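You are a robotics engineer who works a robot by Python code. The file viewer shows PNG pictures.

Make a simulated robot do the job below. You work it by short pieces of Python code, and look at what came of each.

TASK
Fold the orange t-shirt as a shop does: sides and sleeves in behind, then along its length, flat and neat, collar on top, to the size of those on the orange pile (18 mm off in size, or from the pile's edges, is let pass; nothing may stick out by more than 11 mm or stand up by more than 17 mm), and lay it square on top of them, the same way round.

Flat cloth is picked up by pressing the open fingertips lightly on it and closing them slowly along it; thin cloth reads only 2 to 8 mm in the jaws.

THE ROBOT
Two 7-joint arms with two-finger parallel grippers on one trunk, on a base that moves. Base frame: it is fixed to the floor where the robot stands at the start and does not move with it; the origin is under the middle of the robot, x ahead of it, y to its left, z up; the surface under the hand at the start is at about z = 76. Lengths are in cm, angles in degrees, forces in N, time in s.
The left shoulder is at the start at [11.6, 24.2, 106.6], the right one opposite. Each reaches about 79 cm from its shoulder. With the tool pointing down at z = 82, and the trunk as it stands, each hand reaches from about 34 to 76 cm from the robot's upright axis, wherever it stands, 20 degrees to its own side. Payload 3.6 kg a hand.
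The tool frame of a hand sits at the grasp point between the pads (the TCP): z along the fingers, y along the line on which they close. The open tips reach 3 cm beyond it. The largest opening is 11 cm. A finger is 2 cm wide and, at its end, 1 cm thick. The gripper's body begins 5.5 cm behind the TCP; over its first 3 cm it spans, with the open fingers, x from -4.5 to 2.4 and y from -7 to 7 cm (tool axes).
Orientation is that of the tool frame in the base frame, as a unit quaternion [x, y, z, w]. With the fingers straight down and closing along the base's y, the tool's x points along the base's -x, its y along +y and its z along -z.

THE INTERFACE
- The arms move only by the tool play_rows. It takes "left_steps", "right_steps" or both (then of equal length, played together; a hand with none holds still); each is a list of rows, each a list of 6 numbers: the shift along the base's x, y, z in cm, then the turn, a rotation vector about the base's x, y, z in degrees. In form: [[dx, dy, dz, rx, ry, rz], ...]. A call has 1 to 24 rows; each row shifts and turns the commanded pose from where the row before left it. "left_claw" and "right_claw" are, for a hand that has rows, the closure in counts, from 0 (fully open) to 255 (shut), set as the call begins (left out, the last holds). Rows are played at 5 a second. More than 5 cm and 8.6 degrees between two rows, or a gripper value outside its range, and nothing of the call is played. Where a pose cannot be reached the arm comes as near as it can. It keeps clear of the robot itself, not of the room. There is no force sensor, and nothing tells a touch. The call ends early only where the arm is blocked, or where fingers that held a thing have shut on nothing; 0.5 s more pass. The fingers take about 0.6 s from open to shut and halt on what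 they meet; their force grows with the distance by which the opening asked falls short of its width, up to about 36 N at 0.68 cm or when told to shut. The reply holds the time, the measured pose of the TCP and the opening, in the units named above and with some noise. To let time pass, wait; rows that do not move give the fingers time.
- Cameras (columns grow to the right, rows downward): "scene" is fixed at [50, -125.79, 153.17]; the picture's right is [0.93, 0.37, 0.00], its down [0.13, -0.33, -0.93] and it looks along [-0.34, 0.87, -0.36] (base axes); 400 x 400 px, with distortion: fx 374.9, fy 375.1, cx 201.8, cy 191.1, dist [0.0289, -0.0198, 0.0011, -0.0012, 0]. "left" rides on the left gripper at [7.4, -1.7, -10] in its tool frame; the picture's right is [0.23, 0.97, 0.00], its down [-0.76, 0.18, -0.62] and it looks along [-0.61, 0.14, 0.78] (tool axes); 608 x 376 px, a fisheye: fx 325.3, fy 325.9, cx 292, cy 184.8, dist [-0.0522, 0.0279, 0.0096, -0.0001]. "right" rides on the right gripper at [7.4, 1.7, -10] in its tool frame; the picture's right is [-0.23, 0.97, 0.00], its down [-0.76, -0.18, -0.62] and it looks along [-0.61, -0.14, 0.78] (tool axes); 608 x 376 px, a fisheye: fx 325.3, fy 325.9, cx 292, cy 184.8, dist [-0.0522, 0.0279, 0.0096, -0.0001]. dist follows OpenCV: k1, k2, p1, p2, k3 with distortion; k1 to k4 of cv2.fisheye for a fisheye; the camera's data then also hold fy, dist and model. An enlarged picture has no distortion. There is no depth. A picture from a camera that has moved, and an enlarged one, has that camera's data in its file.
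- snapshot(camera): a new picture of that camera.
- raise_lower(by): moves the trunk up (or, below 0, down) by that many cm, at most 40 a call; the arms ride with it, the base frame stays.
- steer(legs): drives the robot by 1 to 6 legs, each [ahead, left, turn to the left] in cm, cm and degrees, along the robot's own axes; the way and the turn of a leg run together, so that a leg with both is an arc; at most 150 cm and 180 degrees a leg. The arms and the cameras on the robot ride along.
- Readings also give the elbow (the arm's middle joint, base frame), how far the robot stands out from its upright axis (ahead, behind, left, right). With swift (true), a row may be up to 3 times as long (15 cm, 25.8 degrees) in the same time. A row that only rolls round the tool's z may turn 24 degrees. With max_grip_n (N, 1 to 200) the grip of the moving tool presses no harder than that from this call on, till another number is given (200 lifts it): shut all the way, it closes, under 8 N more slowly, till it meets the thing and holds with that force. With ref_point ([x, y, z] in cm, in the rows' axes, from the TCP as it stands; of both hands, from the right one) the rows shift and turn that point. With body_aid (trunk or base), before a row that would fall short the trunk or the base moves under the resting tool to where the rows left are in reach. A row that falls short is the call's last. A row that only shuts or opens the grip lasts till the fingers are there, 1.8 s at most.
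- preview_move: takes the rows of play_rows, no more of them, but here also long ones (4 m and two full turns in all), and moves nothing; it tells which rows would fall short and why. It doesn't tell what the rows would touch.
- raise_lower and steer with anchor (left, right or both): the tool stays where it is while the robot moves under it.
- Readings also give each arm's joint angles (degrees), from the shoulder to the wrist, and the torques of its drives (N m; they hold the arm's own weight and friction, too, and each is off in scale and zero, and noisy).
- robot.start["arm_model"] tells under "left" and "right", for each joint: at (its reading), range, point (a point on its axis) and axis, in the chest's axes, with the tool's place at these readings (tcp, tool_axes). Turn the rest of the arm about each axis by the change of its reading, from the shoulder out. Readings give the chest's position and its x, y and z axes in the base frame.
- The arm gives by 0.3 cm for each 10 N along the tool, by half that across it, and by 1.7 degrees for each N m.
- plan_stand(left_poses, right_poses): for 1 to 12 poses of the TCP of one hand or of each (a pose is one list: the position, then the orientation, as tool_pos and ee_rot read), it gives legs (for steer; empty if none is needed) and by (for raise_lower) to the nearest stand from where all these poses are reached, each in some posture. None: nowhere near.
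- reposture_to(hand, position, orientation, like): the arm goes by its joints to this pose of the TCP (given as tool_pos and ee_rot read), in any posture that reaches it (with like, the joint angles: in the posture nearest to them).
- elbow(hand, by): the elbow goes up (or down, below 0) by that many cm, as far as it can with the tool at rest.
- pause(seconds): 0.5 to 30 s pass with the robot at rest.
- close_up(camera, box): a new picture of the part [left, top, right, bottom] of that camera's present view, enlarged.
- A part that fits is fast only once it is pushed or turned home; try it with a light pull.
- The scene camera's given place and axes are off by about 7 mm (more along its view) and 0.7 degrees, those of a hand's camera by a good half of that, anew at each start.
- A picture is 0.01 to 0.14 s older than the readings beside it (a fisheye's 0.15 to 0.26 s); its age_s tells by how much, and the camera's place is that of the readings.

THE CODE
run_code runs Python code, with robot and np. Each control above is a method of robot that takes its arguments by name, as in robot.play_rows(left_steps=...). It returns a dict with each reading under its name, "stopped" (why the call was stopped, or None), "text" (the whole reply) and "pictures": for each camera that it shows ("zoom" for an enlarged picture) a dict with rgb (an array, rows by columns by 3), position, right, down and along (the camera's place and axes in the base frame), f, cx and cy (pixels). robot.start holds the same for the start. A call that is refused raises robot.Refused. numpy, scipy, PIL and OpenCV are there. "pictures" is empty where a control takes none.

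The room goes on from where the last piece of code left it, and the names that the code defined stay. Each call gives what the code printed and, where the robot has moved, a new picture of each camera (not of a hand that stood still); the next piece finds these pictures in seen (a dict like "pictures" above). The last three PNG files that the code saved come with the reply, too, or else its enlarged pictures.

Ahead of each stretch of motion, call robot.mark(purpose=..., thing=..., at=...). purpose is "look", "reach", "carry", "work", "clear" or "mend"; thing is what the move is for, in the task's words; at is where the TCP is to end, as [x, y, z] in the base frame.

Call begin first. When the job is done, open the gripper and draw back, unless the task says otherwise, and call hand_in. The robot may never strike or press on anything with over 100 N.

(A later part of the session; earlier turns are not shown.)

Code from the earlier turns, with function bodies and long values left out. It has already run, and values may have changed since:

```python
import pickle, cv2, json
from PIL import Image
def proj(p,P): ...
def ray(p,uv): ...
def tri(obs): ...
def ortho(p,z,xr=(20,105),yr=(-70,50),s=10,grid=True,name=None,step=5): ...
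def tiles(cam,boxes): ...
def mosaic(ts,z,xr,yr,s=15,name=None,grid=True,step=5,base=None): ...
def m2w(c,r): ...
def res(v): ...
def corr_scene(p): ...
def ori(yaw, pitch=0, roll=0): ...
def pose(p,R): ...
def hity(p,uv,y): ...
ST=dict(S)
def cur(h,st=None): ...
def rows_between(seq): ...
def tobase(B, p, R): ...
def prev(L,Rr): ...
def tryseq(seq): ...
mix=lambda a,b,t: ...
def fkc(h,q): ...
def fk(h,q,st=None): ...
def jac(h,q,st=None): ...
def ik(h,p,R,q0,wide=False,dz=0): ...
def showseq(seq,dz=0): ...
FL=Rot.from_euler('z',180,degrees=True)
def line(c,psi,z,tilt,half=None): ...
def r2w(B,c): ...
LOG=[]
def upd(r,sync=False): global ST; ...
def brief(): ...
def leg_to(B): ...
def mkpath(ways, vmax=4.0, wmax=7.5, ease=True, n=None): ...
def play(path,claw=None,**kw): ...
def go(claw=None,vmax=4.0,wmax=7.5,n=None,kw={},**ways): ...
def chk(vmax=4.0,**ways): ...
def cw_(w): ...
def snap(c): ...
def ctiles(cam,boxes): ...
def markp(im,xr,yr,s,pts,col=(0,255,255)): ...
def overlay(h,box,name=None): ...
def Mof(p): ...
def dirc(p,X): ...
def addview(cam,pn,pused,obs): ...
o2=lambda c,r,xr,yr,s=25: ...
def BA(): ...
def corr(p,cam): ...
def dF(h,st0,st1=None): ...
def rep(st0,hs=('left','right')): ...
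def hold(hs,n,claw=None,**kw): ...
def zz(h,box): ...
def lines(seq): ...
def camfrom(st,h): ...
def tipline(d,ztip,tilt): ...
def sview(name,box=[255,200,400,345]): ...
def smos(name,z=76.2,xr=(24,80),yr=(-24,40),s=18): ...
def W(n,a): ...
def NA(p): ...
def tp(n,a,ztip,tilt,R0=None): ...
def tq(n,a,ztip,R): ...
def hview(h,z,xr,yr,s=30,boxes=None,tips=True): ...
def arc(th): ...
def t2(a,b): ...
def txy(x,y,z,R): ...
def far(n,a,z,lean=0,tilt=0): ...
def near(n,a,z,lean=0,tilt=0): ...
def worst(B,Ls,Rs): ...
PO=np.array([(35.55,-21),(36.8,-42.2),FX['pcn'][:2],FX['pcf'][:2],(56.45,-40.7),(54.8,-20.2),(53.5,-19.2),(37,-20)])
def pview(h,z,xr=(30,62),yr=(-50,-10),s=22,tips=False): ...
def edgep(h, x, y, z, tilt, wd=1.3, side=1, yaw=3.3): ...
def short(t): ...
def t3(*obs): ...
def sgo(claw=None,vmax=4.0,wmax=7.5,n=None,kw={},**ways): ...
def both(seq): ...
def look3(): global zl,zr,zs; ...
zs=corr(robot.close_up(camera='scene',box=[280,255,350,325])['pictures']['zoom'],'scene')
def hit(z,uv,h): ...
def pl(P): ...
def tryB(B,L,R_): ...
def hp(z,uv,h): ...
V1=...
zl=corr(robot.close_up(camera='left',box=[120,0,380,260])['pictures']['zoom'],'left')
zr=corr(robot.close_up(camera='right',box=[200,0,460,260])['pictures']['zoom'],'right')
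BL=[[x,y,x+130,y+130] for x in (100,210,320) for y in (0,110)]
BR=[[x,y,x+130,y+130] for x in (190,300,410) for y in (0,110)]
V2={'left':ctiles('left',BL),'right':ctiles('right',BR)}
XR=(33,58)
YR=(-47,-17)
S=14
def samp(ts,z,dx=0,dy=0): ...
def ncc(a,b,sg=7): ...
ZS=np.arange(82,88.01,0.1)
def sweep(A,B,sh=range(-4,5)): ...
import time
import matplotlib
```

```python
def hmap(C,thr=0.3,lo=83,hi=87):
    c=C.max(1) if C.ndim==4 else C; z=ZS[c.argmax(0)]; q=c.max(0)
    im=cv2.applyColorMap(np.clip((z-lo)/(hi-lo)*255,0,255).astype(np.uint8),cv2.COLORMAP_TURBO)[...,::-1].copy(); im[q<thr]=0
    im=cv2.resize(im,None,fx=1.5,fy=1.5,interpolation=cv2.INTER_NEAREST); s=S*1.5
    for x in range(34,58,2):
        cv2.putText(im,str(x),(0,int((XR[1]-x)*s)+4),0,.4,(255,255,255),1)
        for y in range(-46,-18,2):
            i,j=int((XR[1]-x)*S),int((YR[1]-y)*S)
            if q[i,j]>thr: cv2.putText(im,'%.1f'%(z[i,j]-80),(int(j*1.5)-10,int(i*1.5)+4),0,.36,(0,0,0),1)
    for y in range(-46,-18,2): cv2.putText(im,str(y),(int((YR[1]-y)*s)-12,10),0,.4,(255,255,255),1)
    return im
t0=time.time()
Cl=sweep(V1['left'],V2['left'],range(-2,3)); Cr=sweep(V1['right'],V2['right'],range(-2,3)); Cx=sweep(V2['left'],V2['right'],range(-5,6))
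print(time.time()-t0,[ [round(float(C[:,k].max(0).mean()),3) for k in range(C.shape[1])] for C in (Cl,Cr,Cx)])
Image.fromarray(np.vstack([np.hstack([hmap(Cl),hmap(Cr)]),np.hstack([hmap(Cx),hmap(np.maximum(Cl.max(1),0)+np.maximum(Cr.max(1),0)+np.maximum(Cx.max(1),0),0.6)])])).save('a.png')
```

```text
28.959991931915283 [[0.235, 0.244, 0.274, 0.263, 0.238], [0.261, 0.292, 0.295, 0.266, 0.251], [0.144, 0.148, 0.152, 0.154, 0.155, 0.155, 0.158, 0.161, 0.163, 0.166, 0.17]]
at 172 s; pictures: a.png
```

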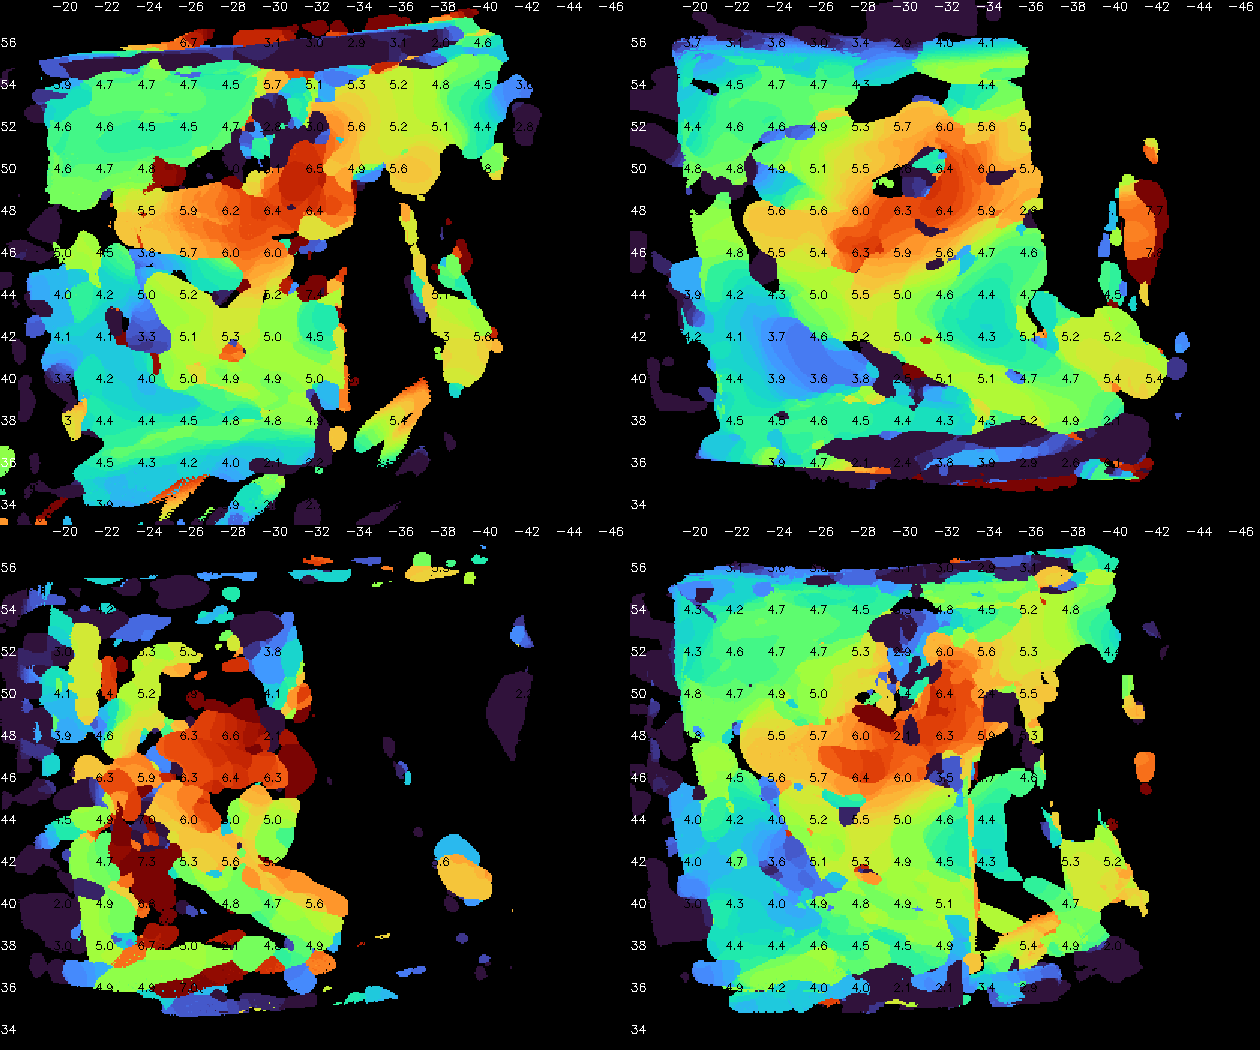

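```python
RLp=ori(30,0,0)*FL; RRp=ori(3.3,0,0)
robot.mark(purpose='work',thing='orange t-shirt',at=[48.3,-30.2,87.0])
sgo(claw={'left':cw_(3.6)},vmax=3,wmax=7,left=[txy(48.8,-31.5,90.5,ori(24,0,3)*FL),txy(48.3,-30.2,87.6,RLp)],right=[txy(39.6,-40.8,90,ori(3.3,0,3)),txy(39.5,-40.6,87.0,RRp)])
sgo(vmax=0.9,left=[txy(48.3,-30.2,84.1,RLp)],right=[txy(39.5,-40.6,83.7,RRp)])
brief(); look3()
```

```text
left [ 48.31 -30.28  87.07] err [ 0.01 -0.08 -0.03] 0.2 w 3.53 [114.0, 54.4, -100.7, 117.3, 124.1, -101.9, -52.3]
right [ 39.46 -40.59  86.69] err [-0.04  0.01 -0.01] 0.3 w 1.51 [100.0, -10.3, -86.2, 89.8, -134.8, 116.7, -126.3]
t 175.5 [-1.43, -51.11, -3.9] [8.65, -51.59, 106.97]
at 178 s; pictures: scene, right, left, a.png, b.png
```

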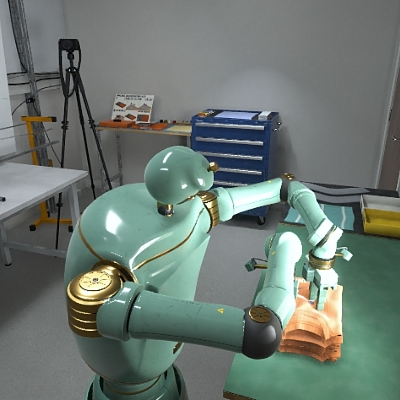

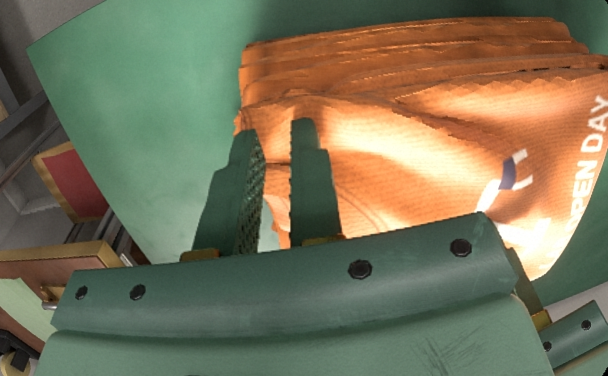

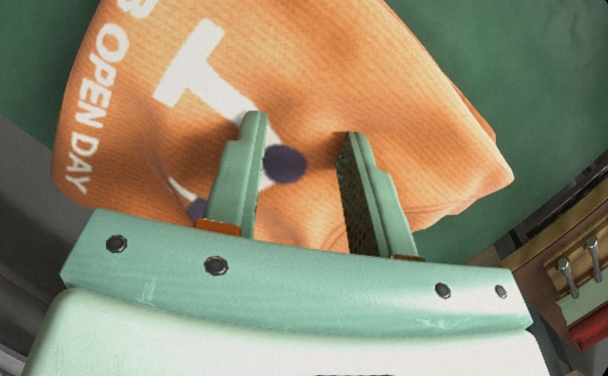

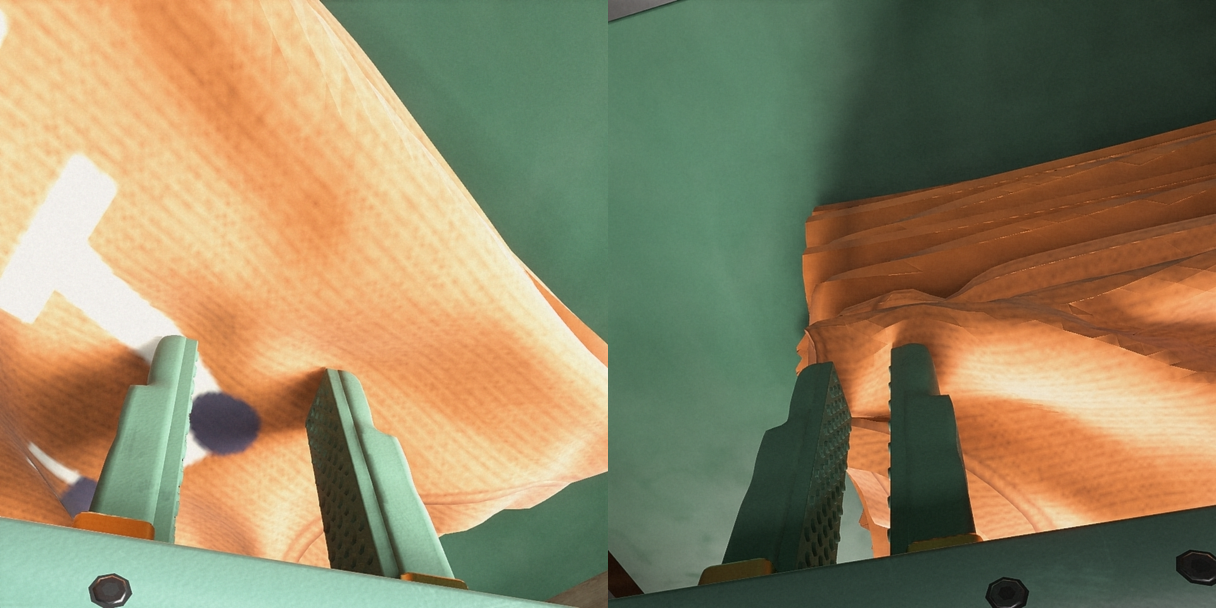

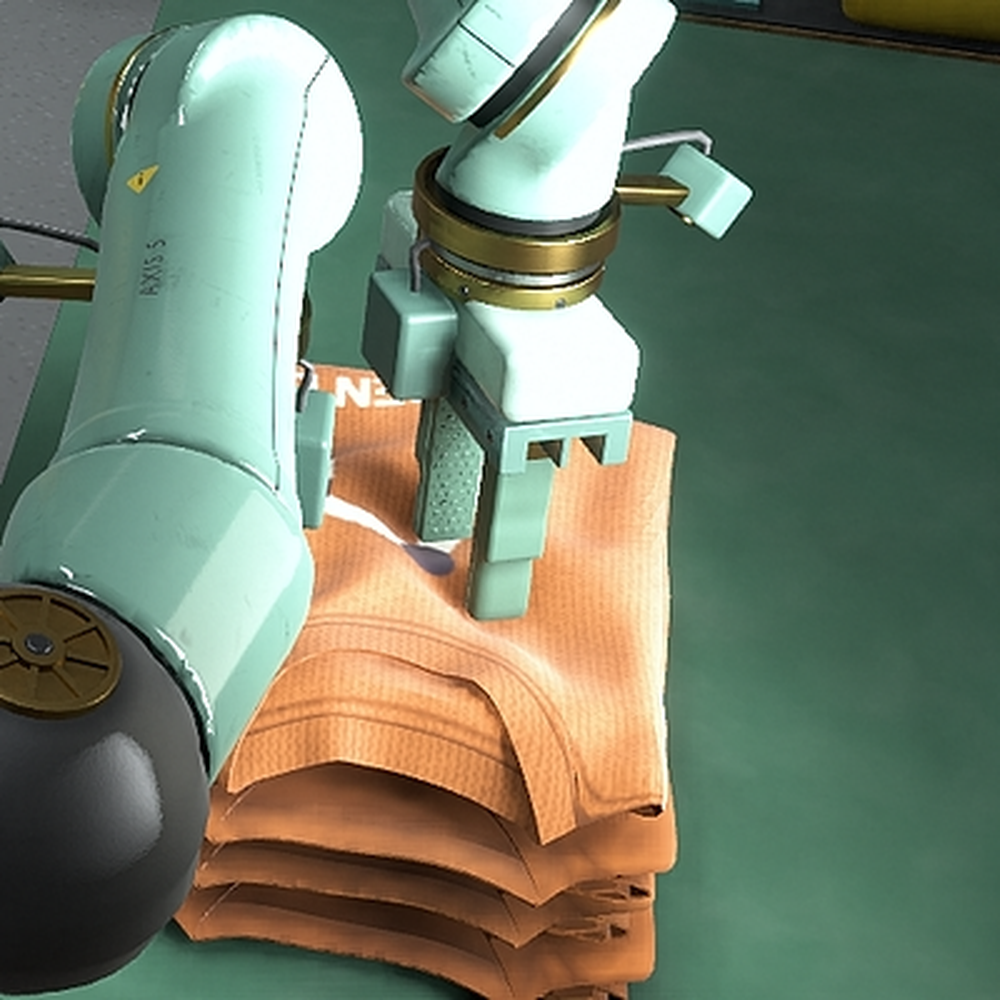

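```python
sgo(vmax=0.4,left=[txy(48.3,-30.2,83.2,RLp)],right=[txy(39.5,-40.6,82.95,RRp)])
brief(); print(ST['left_joint torques'],LOG[-2]['left_joint torques']); print(ST['right_joint torques'],LOG[-2]['right_joint torques'])
```

```text
left [ 48.3  -30.27  86.49] err [ 0.   -0.07  0.29] 0.2 w 3.53 [113.0, 54.4, -100.7, 117.2, 122.9, -101.3, -52.6]
right [ 39.48 -40.61  86.12] err [-0.02 -0.01  0.17] 0.3 w 1.51 [99.3, -10.2, -86.7, 89.7, -135.1, 115.9, -126.1]
t 183.5 [-1.42, -51.11, -3.9] [8.57, -51.64, 106.99]
[8.22, -0.78, 3.75, -1.01, -0.03, -0.03, 0.04] [10.48, -1.01, 5.97, -0.82, 0.04, 0.02, 0.06]
[11.41, -0.17, 6.02, -0.18, -0.04, 0.24, -0.06] [12.72, -1.05, 7.34, -0.32, -0.2, 0.17, -0.03]
at 184 s; pictures: scene, right, left
```

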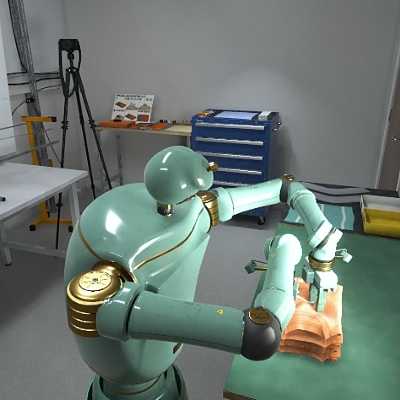

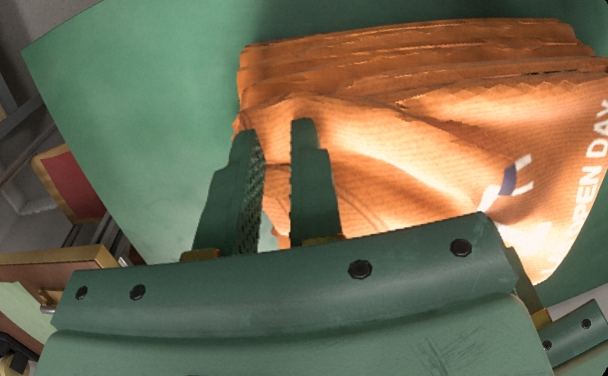

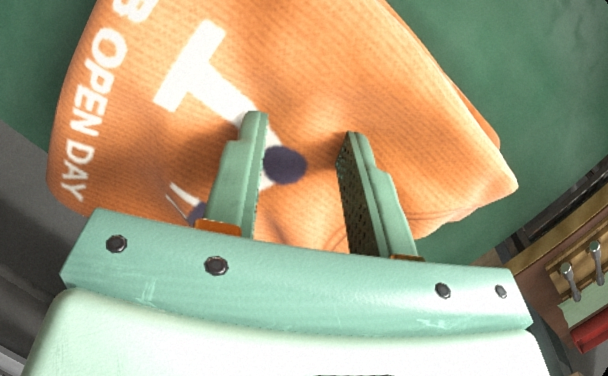

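```python
robot.mark(purpose='clear',thing='orange t-shirt',at=[50.5,-33,95.0])
sgo(vmax=2.5,left=[txy(48.3,-30.2,87.5,RLp),txy(50.5,-33,92,ori(12,0,0)*FL)],right=[txy(39.5,-40.6,87,RRp),txy(38.8,-40.5,92,RRp)])
brief()
V3={'left':ctiles('left',[[x,y,x+130,y+130] for x in (130,240,350) for y in (0,110)]),'right':ctiles('right',BR)}
zl=corr(robot.close_up(camera='left',box=[140,0,460,280])['pictures']['zoom'],'left'); zr=corr(robot.close_up(camera='right',box=[200,0,520,280])['pictures']['zoom'],'right')
Image.fromarray(zl['rgb']).resize((1000,1000),Image.LANCZOS).save('a.png');Image.fromarray(zr['rgb']).resize((1000,1000),Image.LANCZOS).save('b.png')
zs=corr(robot.close_up(camera='scene',box=[265,270,355,370])['pictures']['zoom'],'scene'); Image.fromarray(zs['rgb']).resize((1000,1000),Image.LANCZOS).save('c.png')
```

```text
left [ 50.47 -33.03  94.9 ] err [-0.03 -0.03 -0.1 ] 0.3 w 3.53 [120.8, 47.8, -95.2, 109.6, 138.4, -112.4, -65.9]
right [ 38.78 -40.57  95.08] err [-0.02 -0.07  0.08] 0.1 w 1.51 [110.0, -11.0, -79.9, 89.2, -128.8, 123.5, -129.0]
t 186.7 [-1.43, -51.11, -3.9] [8.65, -51.61, 107.02]
at 187 s; pictures: scene, right, left, a.png, b.png, c.png
```

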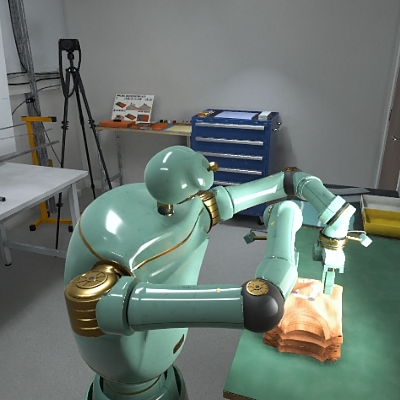

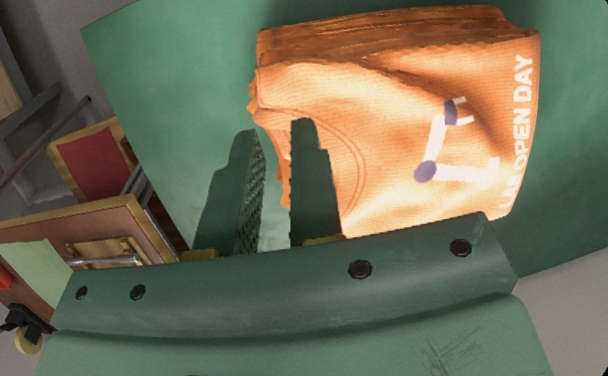

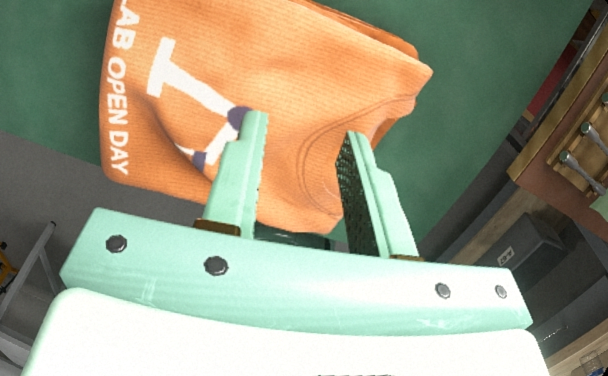

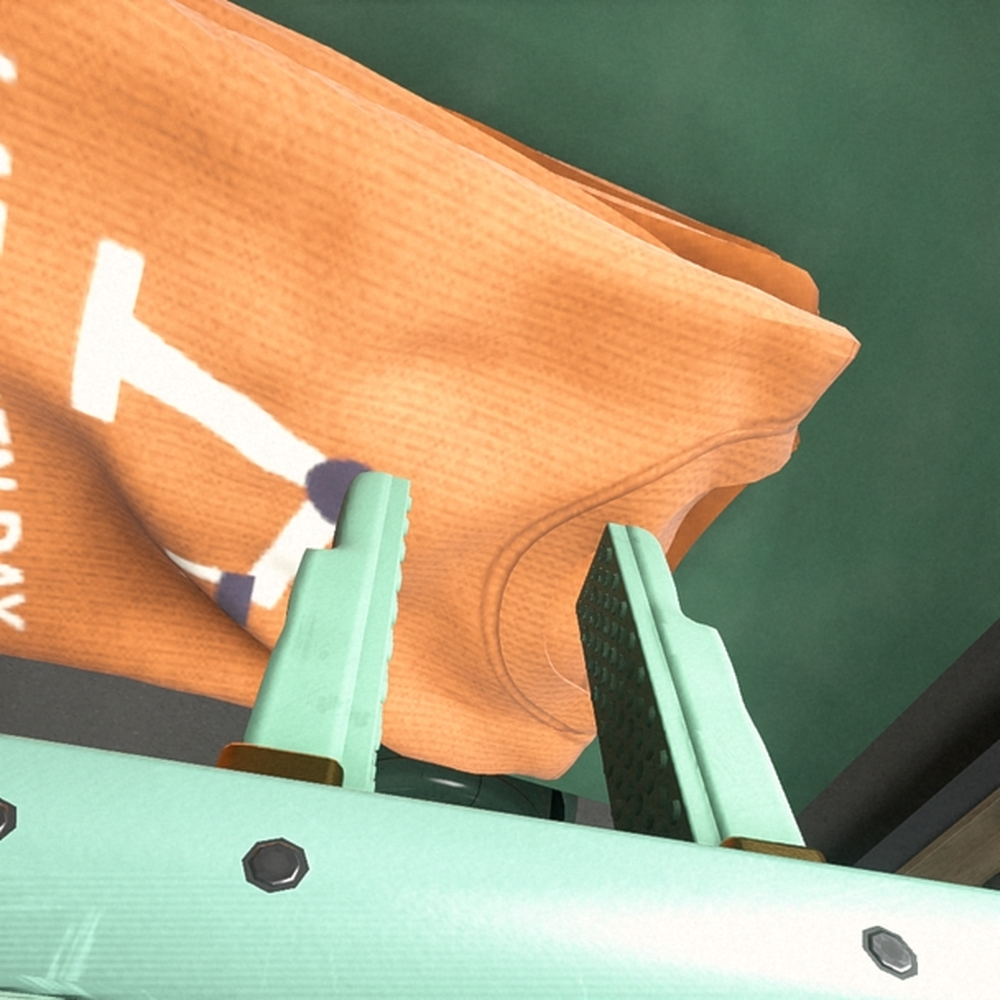

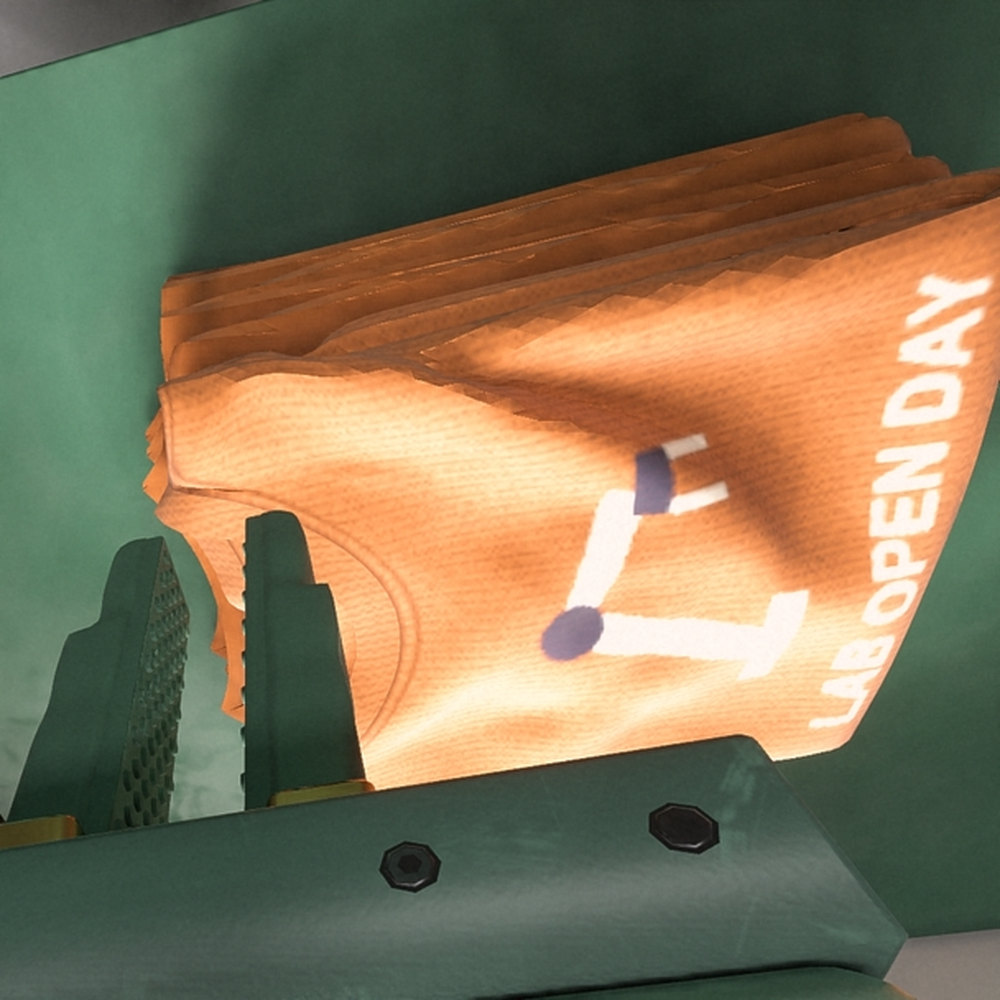

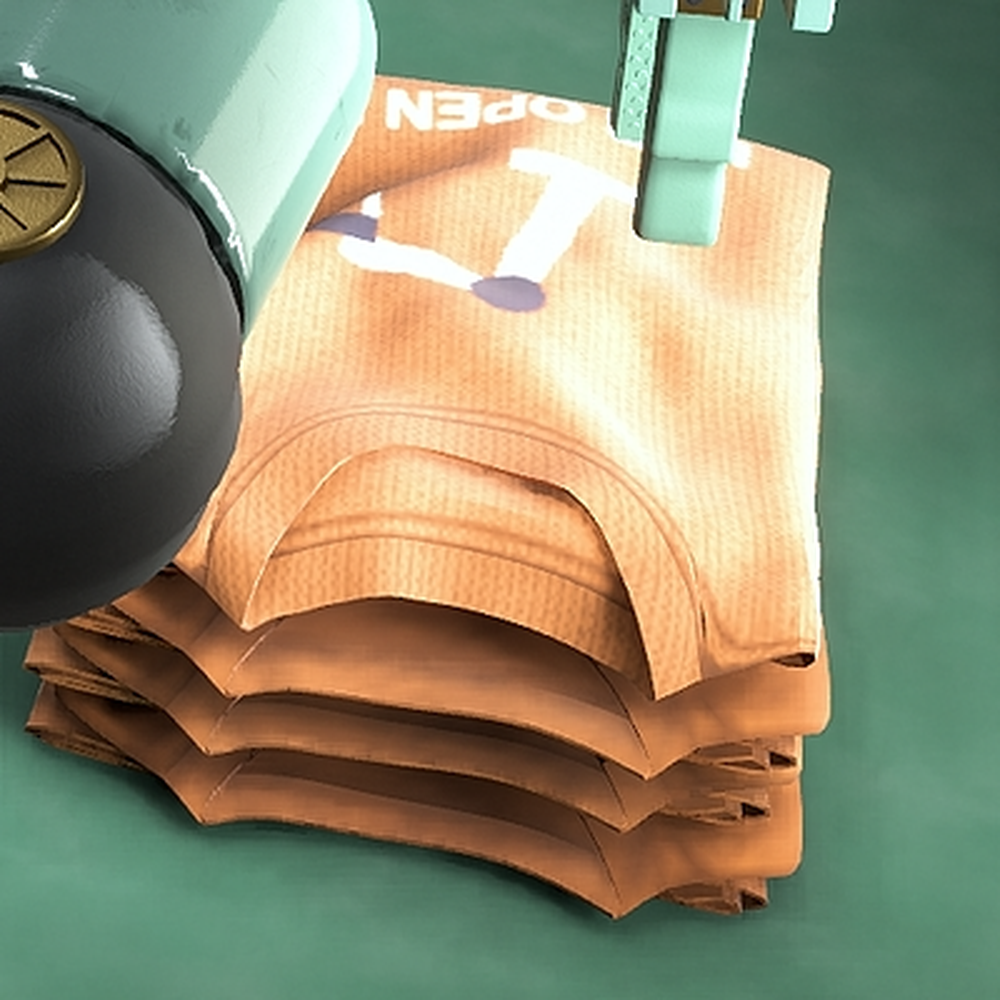

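```python
print('dot',t3((zl,(342,490)),(zr,(573,632)),(zs,(508,293))))
print('dot2',t3((zl,(236,597)),(zr,(654,482)),(zs,(352,225))))
print('baseR',t3((zl,(113,418)),(zr,(773,597)),(zs,(512,168))))
print('baseL',t3((zl,(143,255)),(zr,(742,678))))
print('Y',t3((zl,(22,625)),(zr,(922,279))))
t0=time.time()
Cx=sweep(V3['left'],V3['right'],range(2,14,1)); print([round(float(Cx[:,k].max(0).mean()),3) for k in range(Cx.shape[1])])
Image.fromarray(hmap(Cx,0.35)).save('a.png')
```

```text
dot (array([ 46.92, -30.6 ,  85.29]), array([ 45.08, -33.25]), [array([ 5. , -0.6]), array([ 2.9, -2.1]), array([ 0.2, -1.1])])
dot2 (array([ 42.17, -28.8 ,  85.09]), array([ 40.44, -31.18]), [array([ 2.8, -1.6]), array([2.5, 0.5]), array([-1.5, -0.6])])
baseR (array([ 46.42, -24.69,  85.46]), array([ 44.92, -27.32]), [array([4.5, 0.1]), array([ 3. , -1.8]), array([ 0.9, -0.8])])
baseL (array([ 50.31, -24.46,  84.92]), array([ 48.82, -27.32]), [array([3.1, 0.1]), array([ 2.2, -0.3])])
Y (array([ 37.87, -22.96,  84.63]), array([ 36.49, -25.1 ]), [array([ 2.4, -0.5]), array([ 3.7, -0.9])])
[0.144, 0.15, 0.162, 0.171, 0.168, 0.157, 0.148, 0.142, 0.139, 0.136, 0.135, 0.136]
at 187 s; pictures: a.png
```

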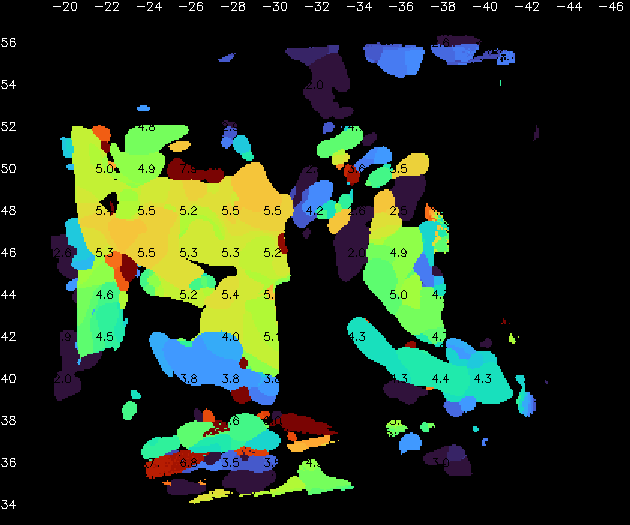

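```python
robot.mark(purpose='clear',thing='orange t-shirt',at=[34.5,-47,99])
sgo(vmax=3,right=[txy(34.5,-47,96,ori(3.3,0,6))]); brief()
V4={'right':ctiles('right',[[x,y,x+110,y+110] for x in (270,360,450) for y in (20,110)])}
Cr=sweep(V3['right'],V4['right'],range(-2,3)); print([round(float(Cr[:,k].max(0).mean()),3) for k in range(Cr.shape[1])])
Image.fromarray(hmap(Cr,0.35)).resize((1134,945)).save('a.png')
```

```text
left [ 50.51 -33.    94.93] err [ 0.01  0.   -0.07] 0.4 w 3.53 [121.1, 47.9, -95.2, 109.6, 138.6, -112.5, -65.8]
right [ 34.53 -47.34  98.96] err [ 0.01 -0.03 -0.02] 0.2 w 1.51 [108.1, 1.7, -69.9, 111.4, -127.2, 127.8, -121.4]
t 187.9 [-1.43, -51.11, -3.9] [8.71, -51.61, 106.89]
[0.382, 0.314, 0.266, 0.24, 0.217]
at 188 s; pictures: scene, right, a.png
```

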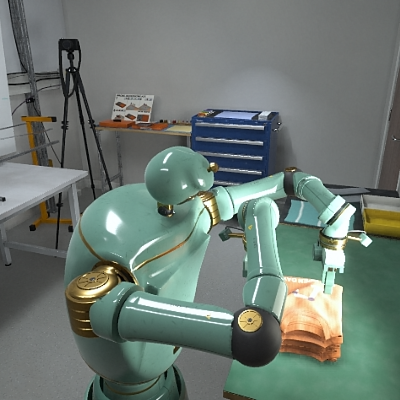

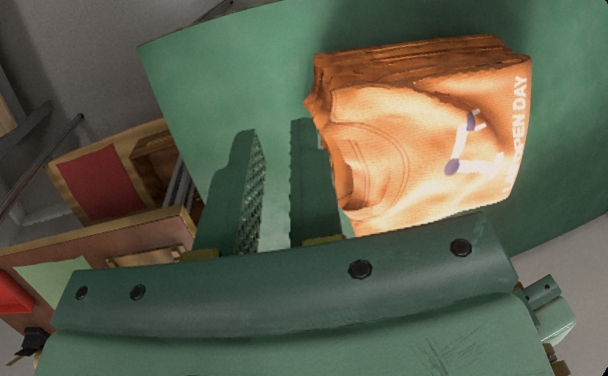

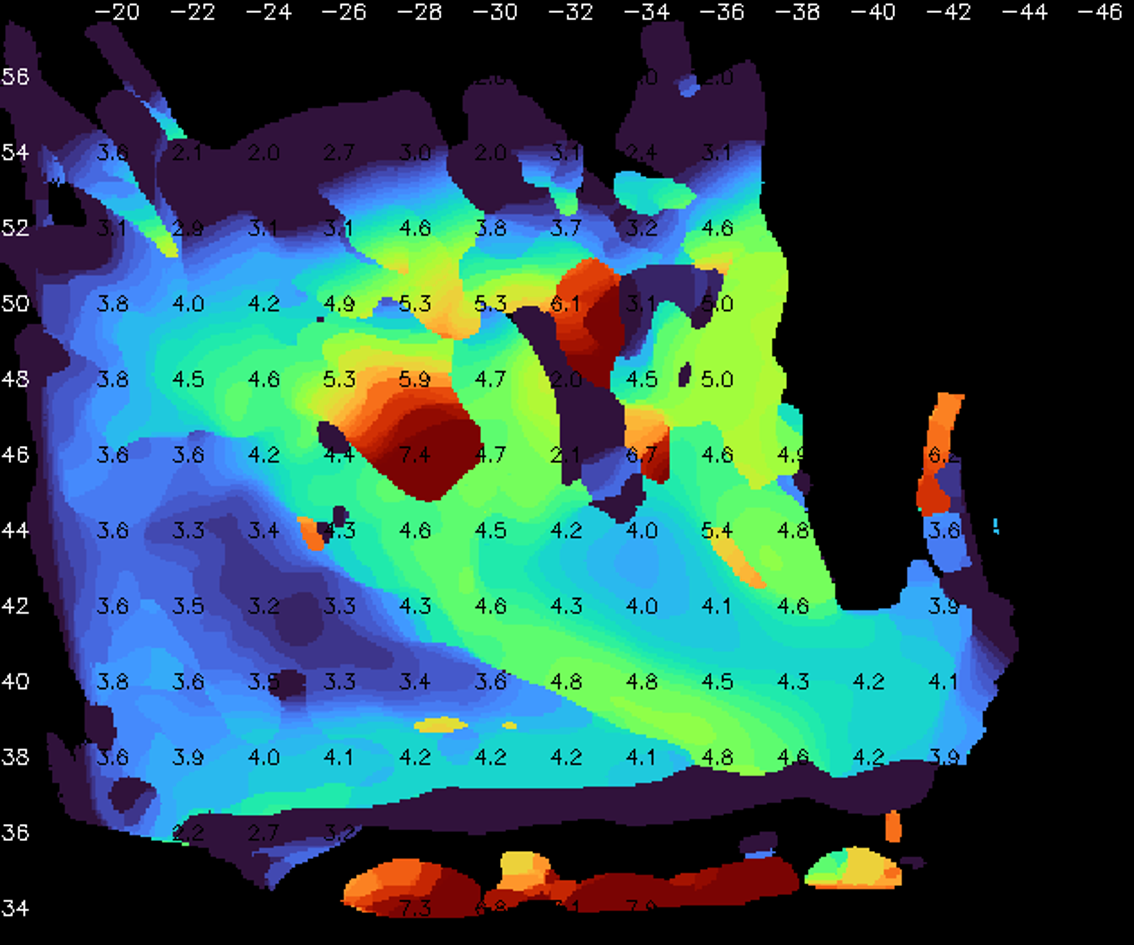

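```python
RLq=ori(9,0,0)*FL
robot.mark(purpose='work',thing='orange t-shirt',at=[48.5,-29.9,86.3])
sgo(claw={'left':0},vmax=1.6,left=[txy(48.8,-30.4,89.5,RLq),txy(48.5,-29.9,86.8,RLq)])
sgo(vmax=0.7,left=[txy(48.5,-29.9,83.25,RLq)])
brief()
```

```text
left [ 48.51 -29.97  86.37] err [ 0.01 -0.07  0.12] 0.1 w 11.02 [108.3, 55.2, -94.9, 116.9, 123.0, -105.0, -72.5]
right [ 34.5  -47.33  98.95] err [-0.02 -0.02 -0.03] 0.3 w 1.51 [108.1, 1.6, -70.0, 111.3, -127.2, 127.8, -121.4]
t 191.4 [-1.43, -51.11, -3.9] [8.67, -51.62, 106.91]
at 192 s; pictures: scene, left
```

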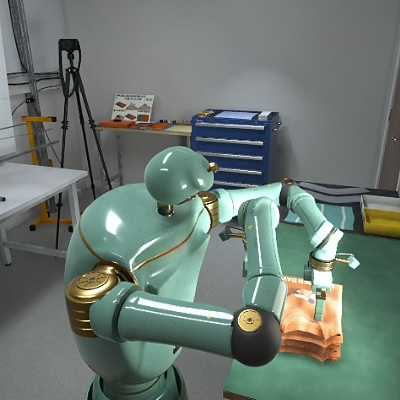

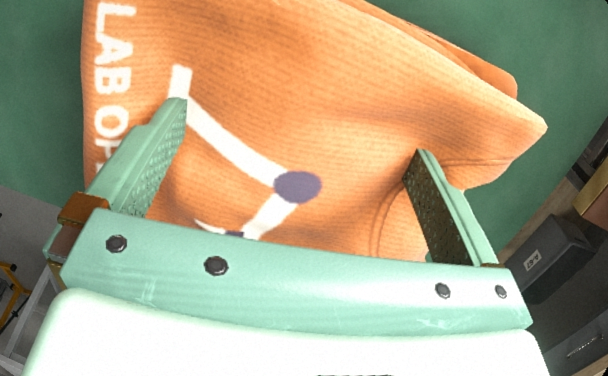

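```python
robot.mark(purpose='clear',thing='orange t-shirt',at=[53,-30,99])
sgo(vmax=3,left=[txy(48.5,-29.9,87.5,RLq),txy(53,-30,96,ori(4,0,0)*FL)]); brief()
V5={'left':ctiles('left',[[x,y,x+120,y+120] for x in (150,250,350) for y in (10,110)]),'right':ctiles('right',[[x,y,x+110,y+110] for x in (270,360,450) for y in (20,110)])}
zl=corr(robot.close_up(camera='left',box=[140,0,440,260])['pictures']['zoom'],'left'); zr=corr(robot.close_up(camera='right',box=[290,10,550,250])['pictures']['zoom'],'right')
Image.fromarray(zl['rgb']).resize((1000,1000),Image.LANCZOS).save('a.png');Image.fromarray(zr['rgb']).resize((1000,1000),Image.LANCZOS).save('b.png')
zs=corr(robot.close_up(camera='scene',box=[265,270,355,370])['pictures']['zoom'],'scene'); Image.fromarray(zs['rgb']).resize((1000,1000),Image.LANCZOS).save('c.png')
```

```text
left [ 53.03 -29.95  98.91] err [ 0.03  0.05 -0.09] 0.3 w 11.02 [123.6, 48.8, -93.2, 101.5, 145.2, -120.6, -77.6]
right [ 34.54 -47.34  98.97] err [ 0.02 -0.03 -0.01] 0.3 w 1.51 [107.9, 1.8, -70.2, 111.4, -127.3, 127.6, -121.4]
t 194.4 [-1.43, -51.11, -3.9] [8.64, -51.62, 107.07]
at 194 s; pictures: scene, left, a.png, b.png, c.png
```

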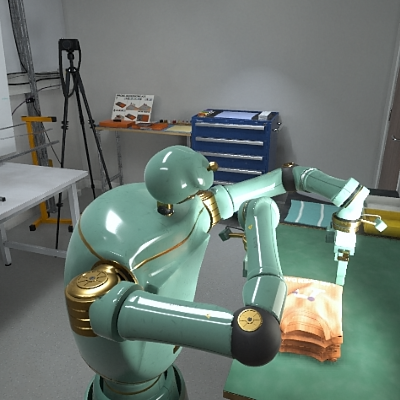

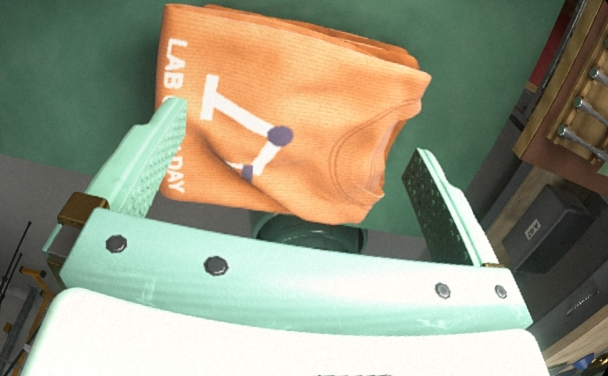

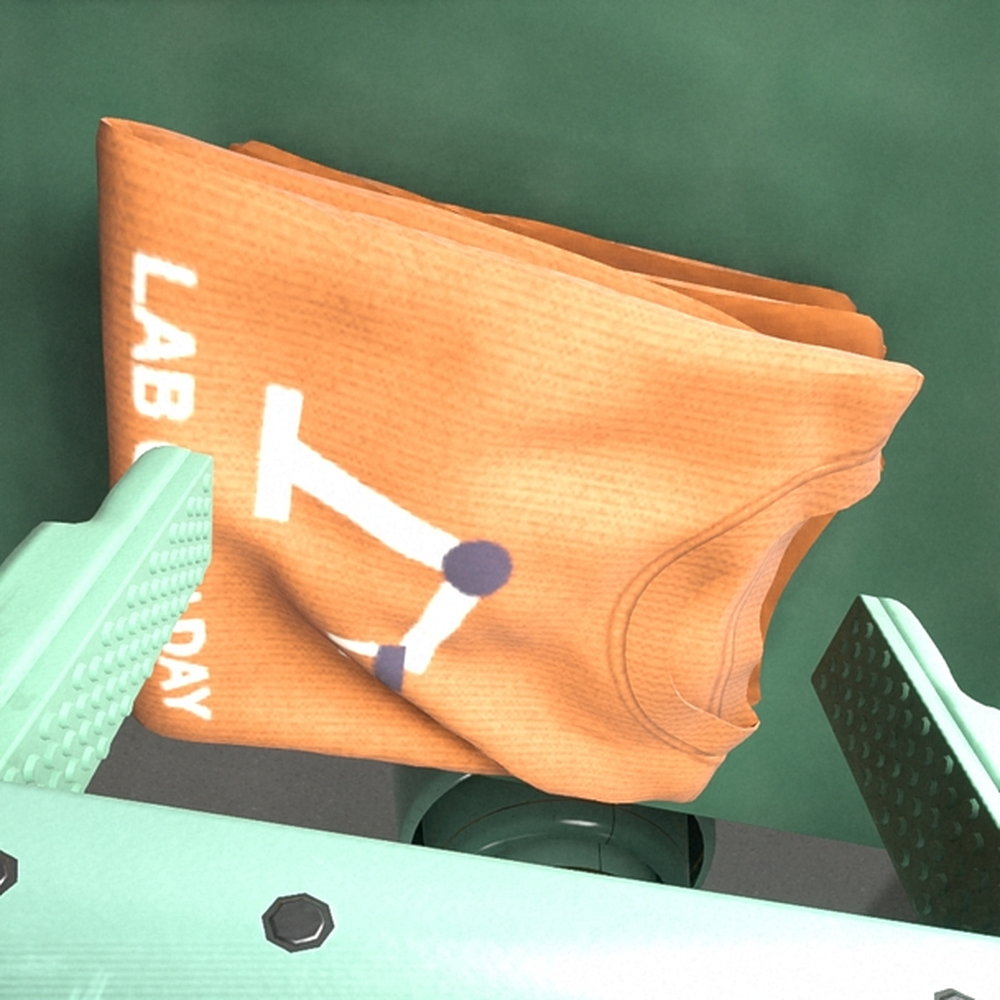

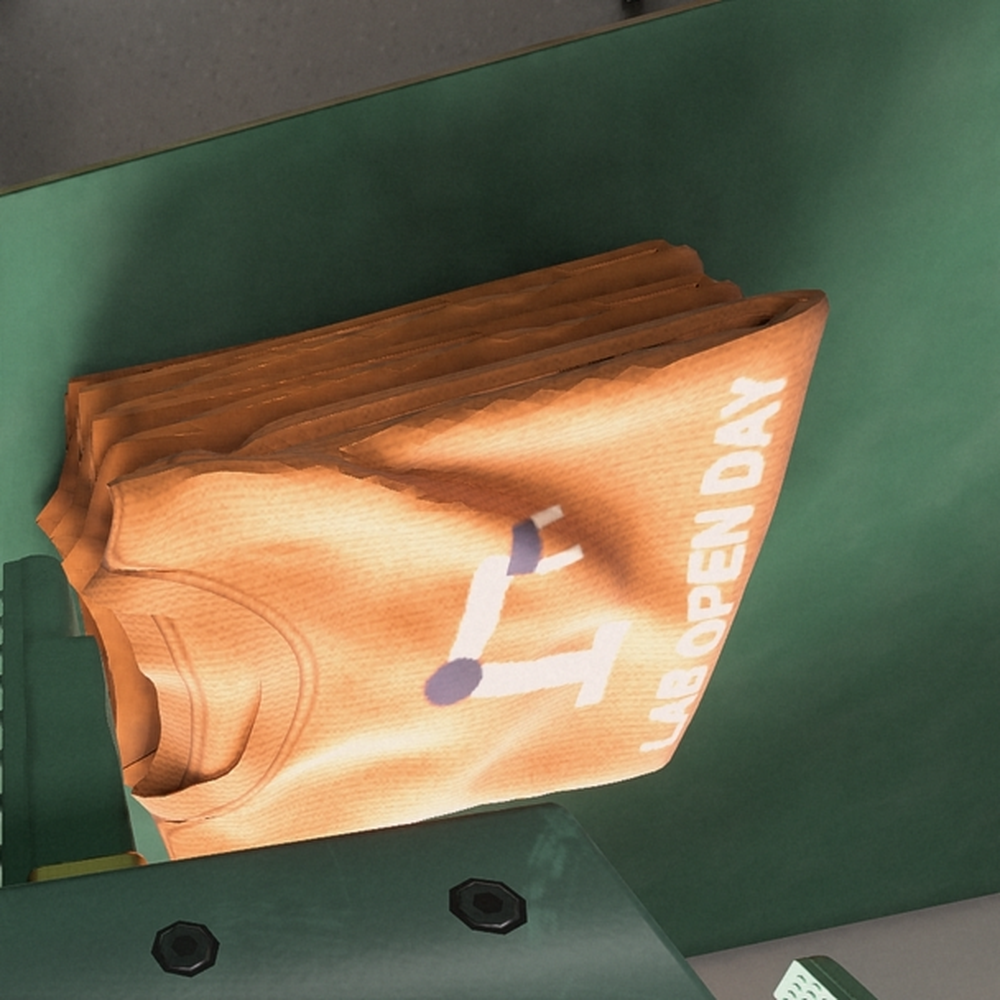

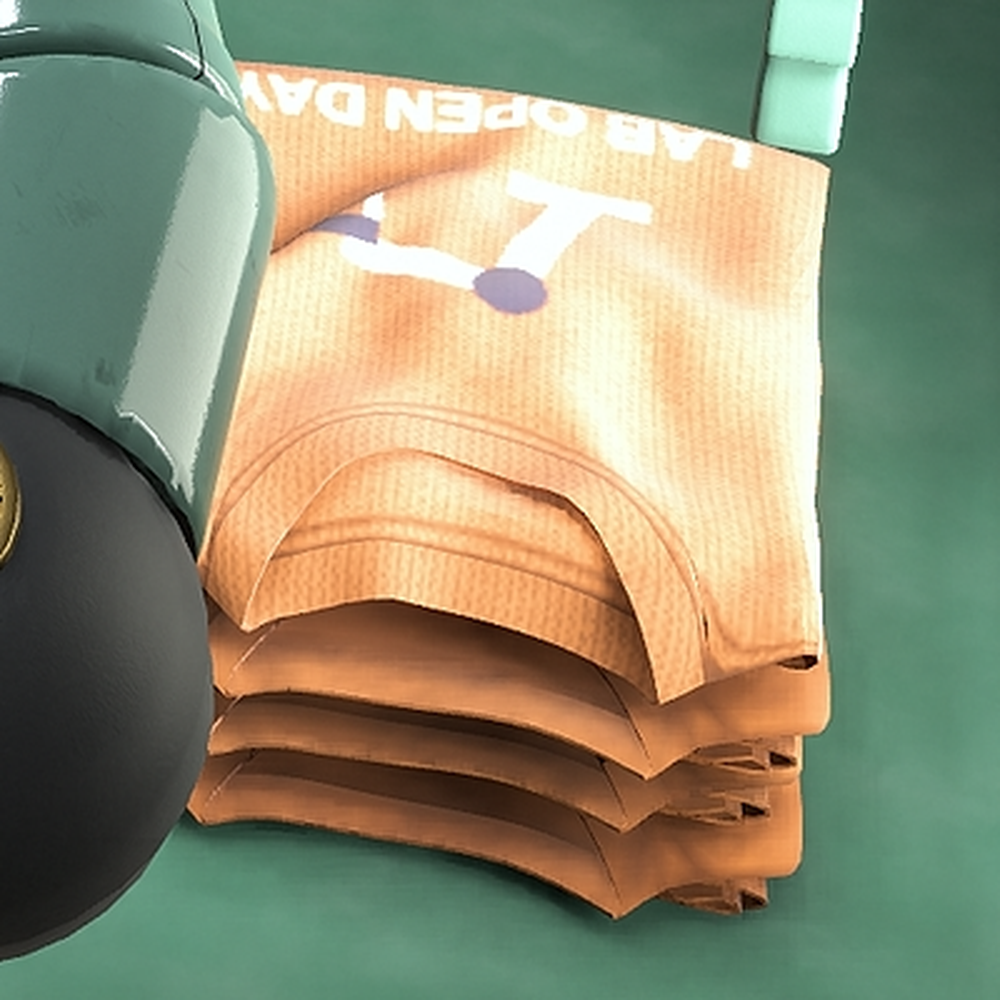

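```python
def T(name,*o):
    X,na,e=t3(*o); print(name,'n,a,z',na[0],na[1],X[2],[np.abs(v).max() for v in e])
T('dot',(zl,(477,568)),(zr,(453,682)),(zs,(510,291)))
T('dot2',(zl,(390,666)),(zr,(526,546)),(zs,(350,226)))
T('baseR',(zl,(289,520)),(zr,(600,622)),(zs,(510,193)))
T('fold far',(zl,(103,122)),(zr,(668,764)),(zs,(830,166)))
T('fold near',(zl,(145,728)),(zr,(827,295)))
T('shoulder far',(zl,(922,376)),(zs,(820,660)))
T('shoulder near',(zl,(692,800)),(zr,(109,484)))
T('collar far',(zl,(873,495)),(zr,(133,792)),(zs,(662,703)))
T('collar near',(zl,(759,724)),(zr,(80,598)),(zs,(247,630)))
T('neck front',(zl,(628,630)),(zr,(300,690)),(zs,(420,415)))
T('pile collar far',(zr,(122,766)),(zs,(647,777)))
print('pile',NA(PO[0]) , [NA(p).round(1) for p in PO])
Image.fromarray(np.hstack([pview('left',84.3,s=16),pview('right',84.3,s=16)])).save('c.png')
Cx=sweep(V5['left'],V5['right'],range(2,10,1)); print([round(float(Cx[:,k].max(0).mean()),3) for k in range(Cx.shape[1])])
Image.fromarray(hmap(Cx,0.35)).resize((1134,945)).save('a.png')
```

```text
dot n,a,z 45.15 -33.15 85.27 [np.float64(3.7), np.float64(2.5), np.float64(0.7)]
dot2 n,a,z 40.43 -31.01 84.88 [np.float64(1.7), np.float64(2.2), np.float64(0.9)]
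baseR n,a,z 44.89 -27.12 84.32 [np.float64(2.8), np.float64(3.4), np.float64(0.4)]
fold far n,a,z 54.2 -21.81 83.79 [np.float64(4.4), np.float64(2.7), np.float64(0.5)]
fold near n,a,z 34.72 -22.47 84.07 [np.float64(1.6), np.float64(3.1)]
shoulder far n,a,z 53.42 -44.19 83.79 [np.float64(0.7), np.float64(0.6)]
shoulder near n,a,z 35.17 -44.47 83.27 [np.float64(1.3), np.float64(1.3)]
collar far n,a,z 49.56 -45.43 82.57 [np.float64(4.4), np.float64(1.0), np.float64(3.5)]
collar near n,a,z 39.35 -46.0 82.54 [np.float64(3.9), np.float64(2.9), np.float64(1.7)]
neck front n,a,z 43.58 -38.81 84.92 [np.float64(5.4), np.float64(9.1), np.float64(7.8)]
pile collar far n,a,z 49.77 -45.64 80.36 [np.float64(1.7), np.float64(2.0)]
pile [ 34.28220701 -23.01157931] [array([ 34.3, -23. ]), array([ 34.3, -44.2]), array([ 39. , -46.6]), array([ 49.6, -46.4]), array([ 54. , -43.9]), array([ 53.5, -23.3]), array([ 52.3, -22.2]), array([ 35.8, -22.1])]
[0.191, 0.203, 0.216, 0.229, 0.217, 0.207, 0.198, 0.195]
at 194 s; pictures: c.png, a.png
```

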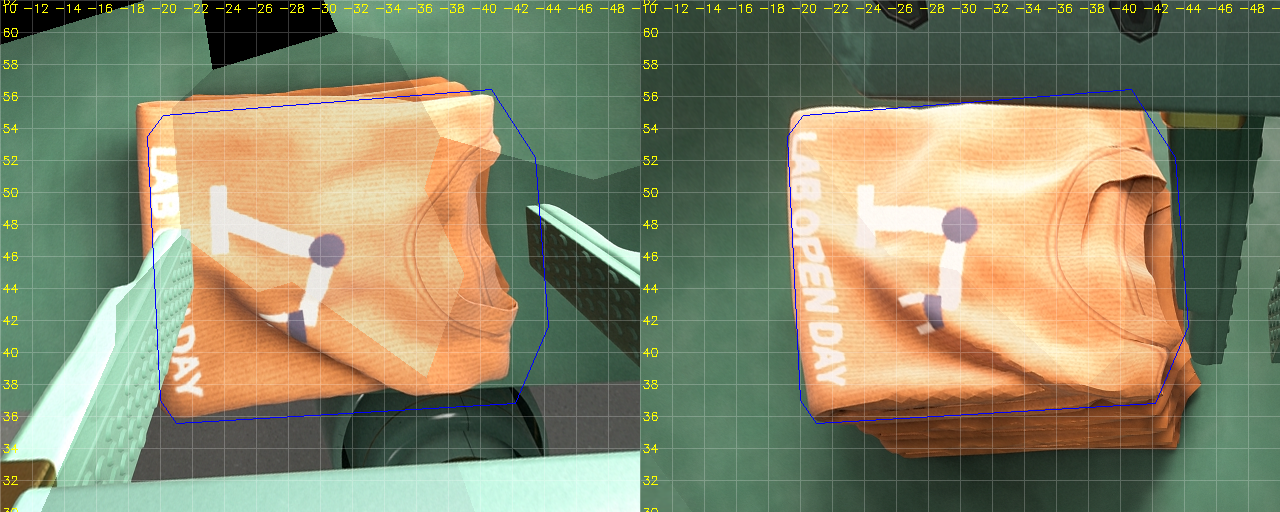

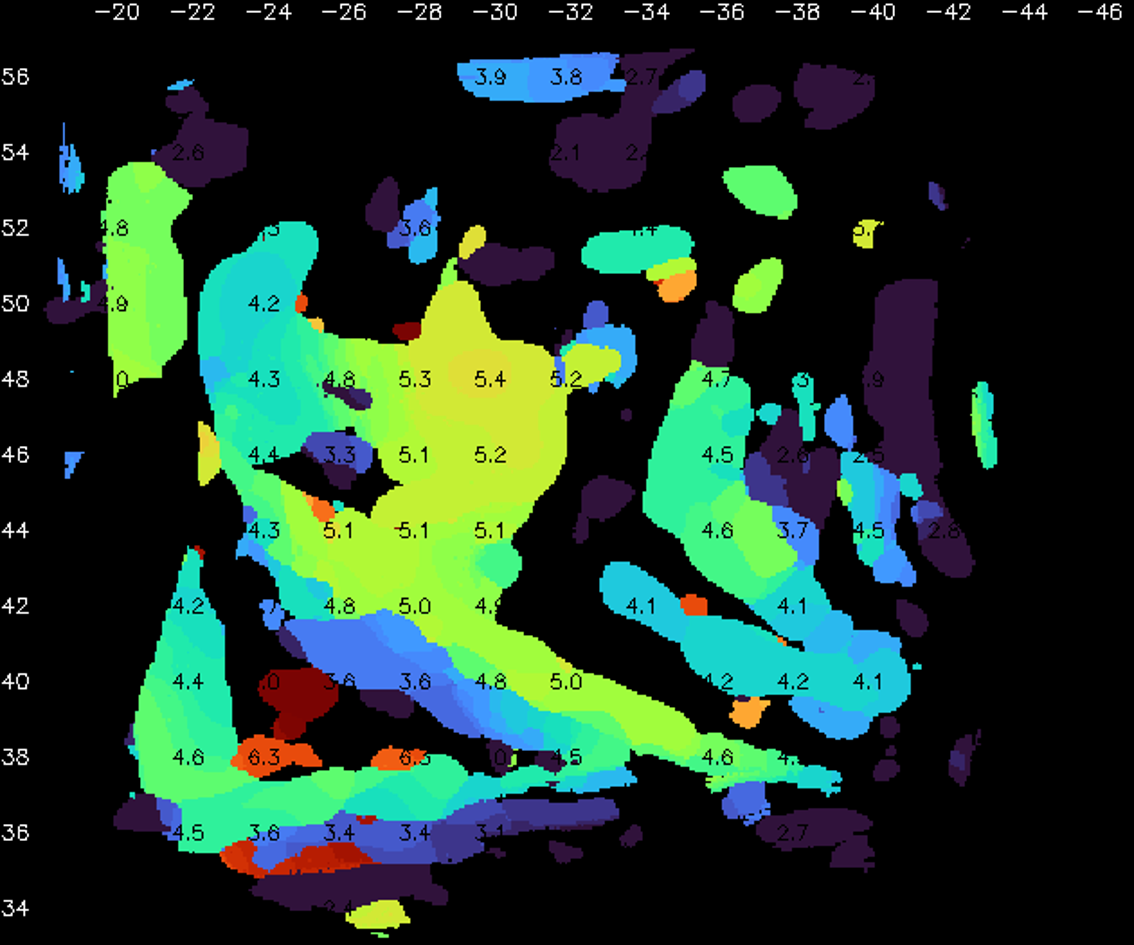

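```python
robot.mark(purpose='clear',thing='orange t-shirt',at=[54,-22,103])
sgo(claw={'left':0,'right':0},vmax=3,left=[txy(54,-22,100,ori(4,0,0)*FL)],right=[txy(34,-52,100,ori(3.3,0,6))]); brief()
V6={'left':ctiles('left',[[x,y,x+100,y+100] for x in (250,330,410) for y in (30,110,190)]),'right':ctiles('right',[[x,y,x+100,y+100] for x in (310,390,470) for y in (50,130)])}
Cl=sweep(V5['left'],V6['left'],range(-3,4)); print([round(float(Cl[:,k].max(0).mean()),3) for k in range(Cl.shape[1])])
Image.fromarray(hmap(Cl,0.35)).resize((1134,945)).save('a.png')
zs=corr(robot.close_up(camera='scene',box=[255,265,360,370])['pictures']['zoom'],'scene'); Image.fromarray(zs['rgb']).resize((1000,1000),Image.LANCZOS).save('c.png')
```

```text
left [ 53.99 -22.01 102.91] err [-0.01 -0.01 -0.09] 0.3 w 11.02 [129.0, 55.9, -93.6, 94.8, 152.5, -131.4, -83.9]
right [ 34.02 -52.34 103.  ] err [ 0.   -0.03  0.02] 0.2 w 10.94 [111.9, 9.7, -64.5, 116.4, -121.8, 132.3, -124.6]
t 196.3 [-1.43, -51.11, -3.9] [8.69, -51.61, 106.95]
[0.162, 0.192, 0.212, 0.176, 0.158, 0.23, 0.416]
at 196 s; pictures: scene, right, left, a.png, c.png
```

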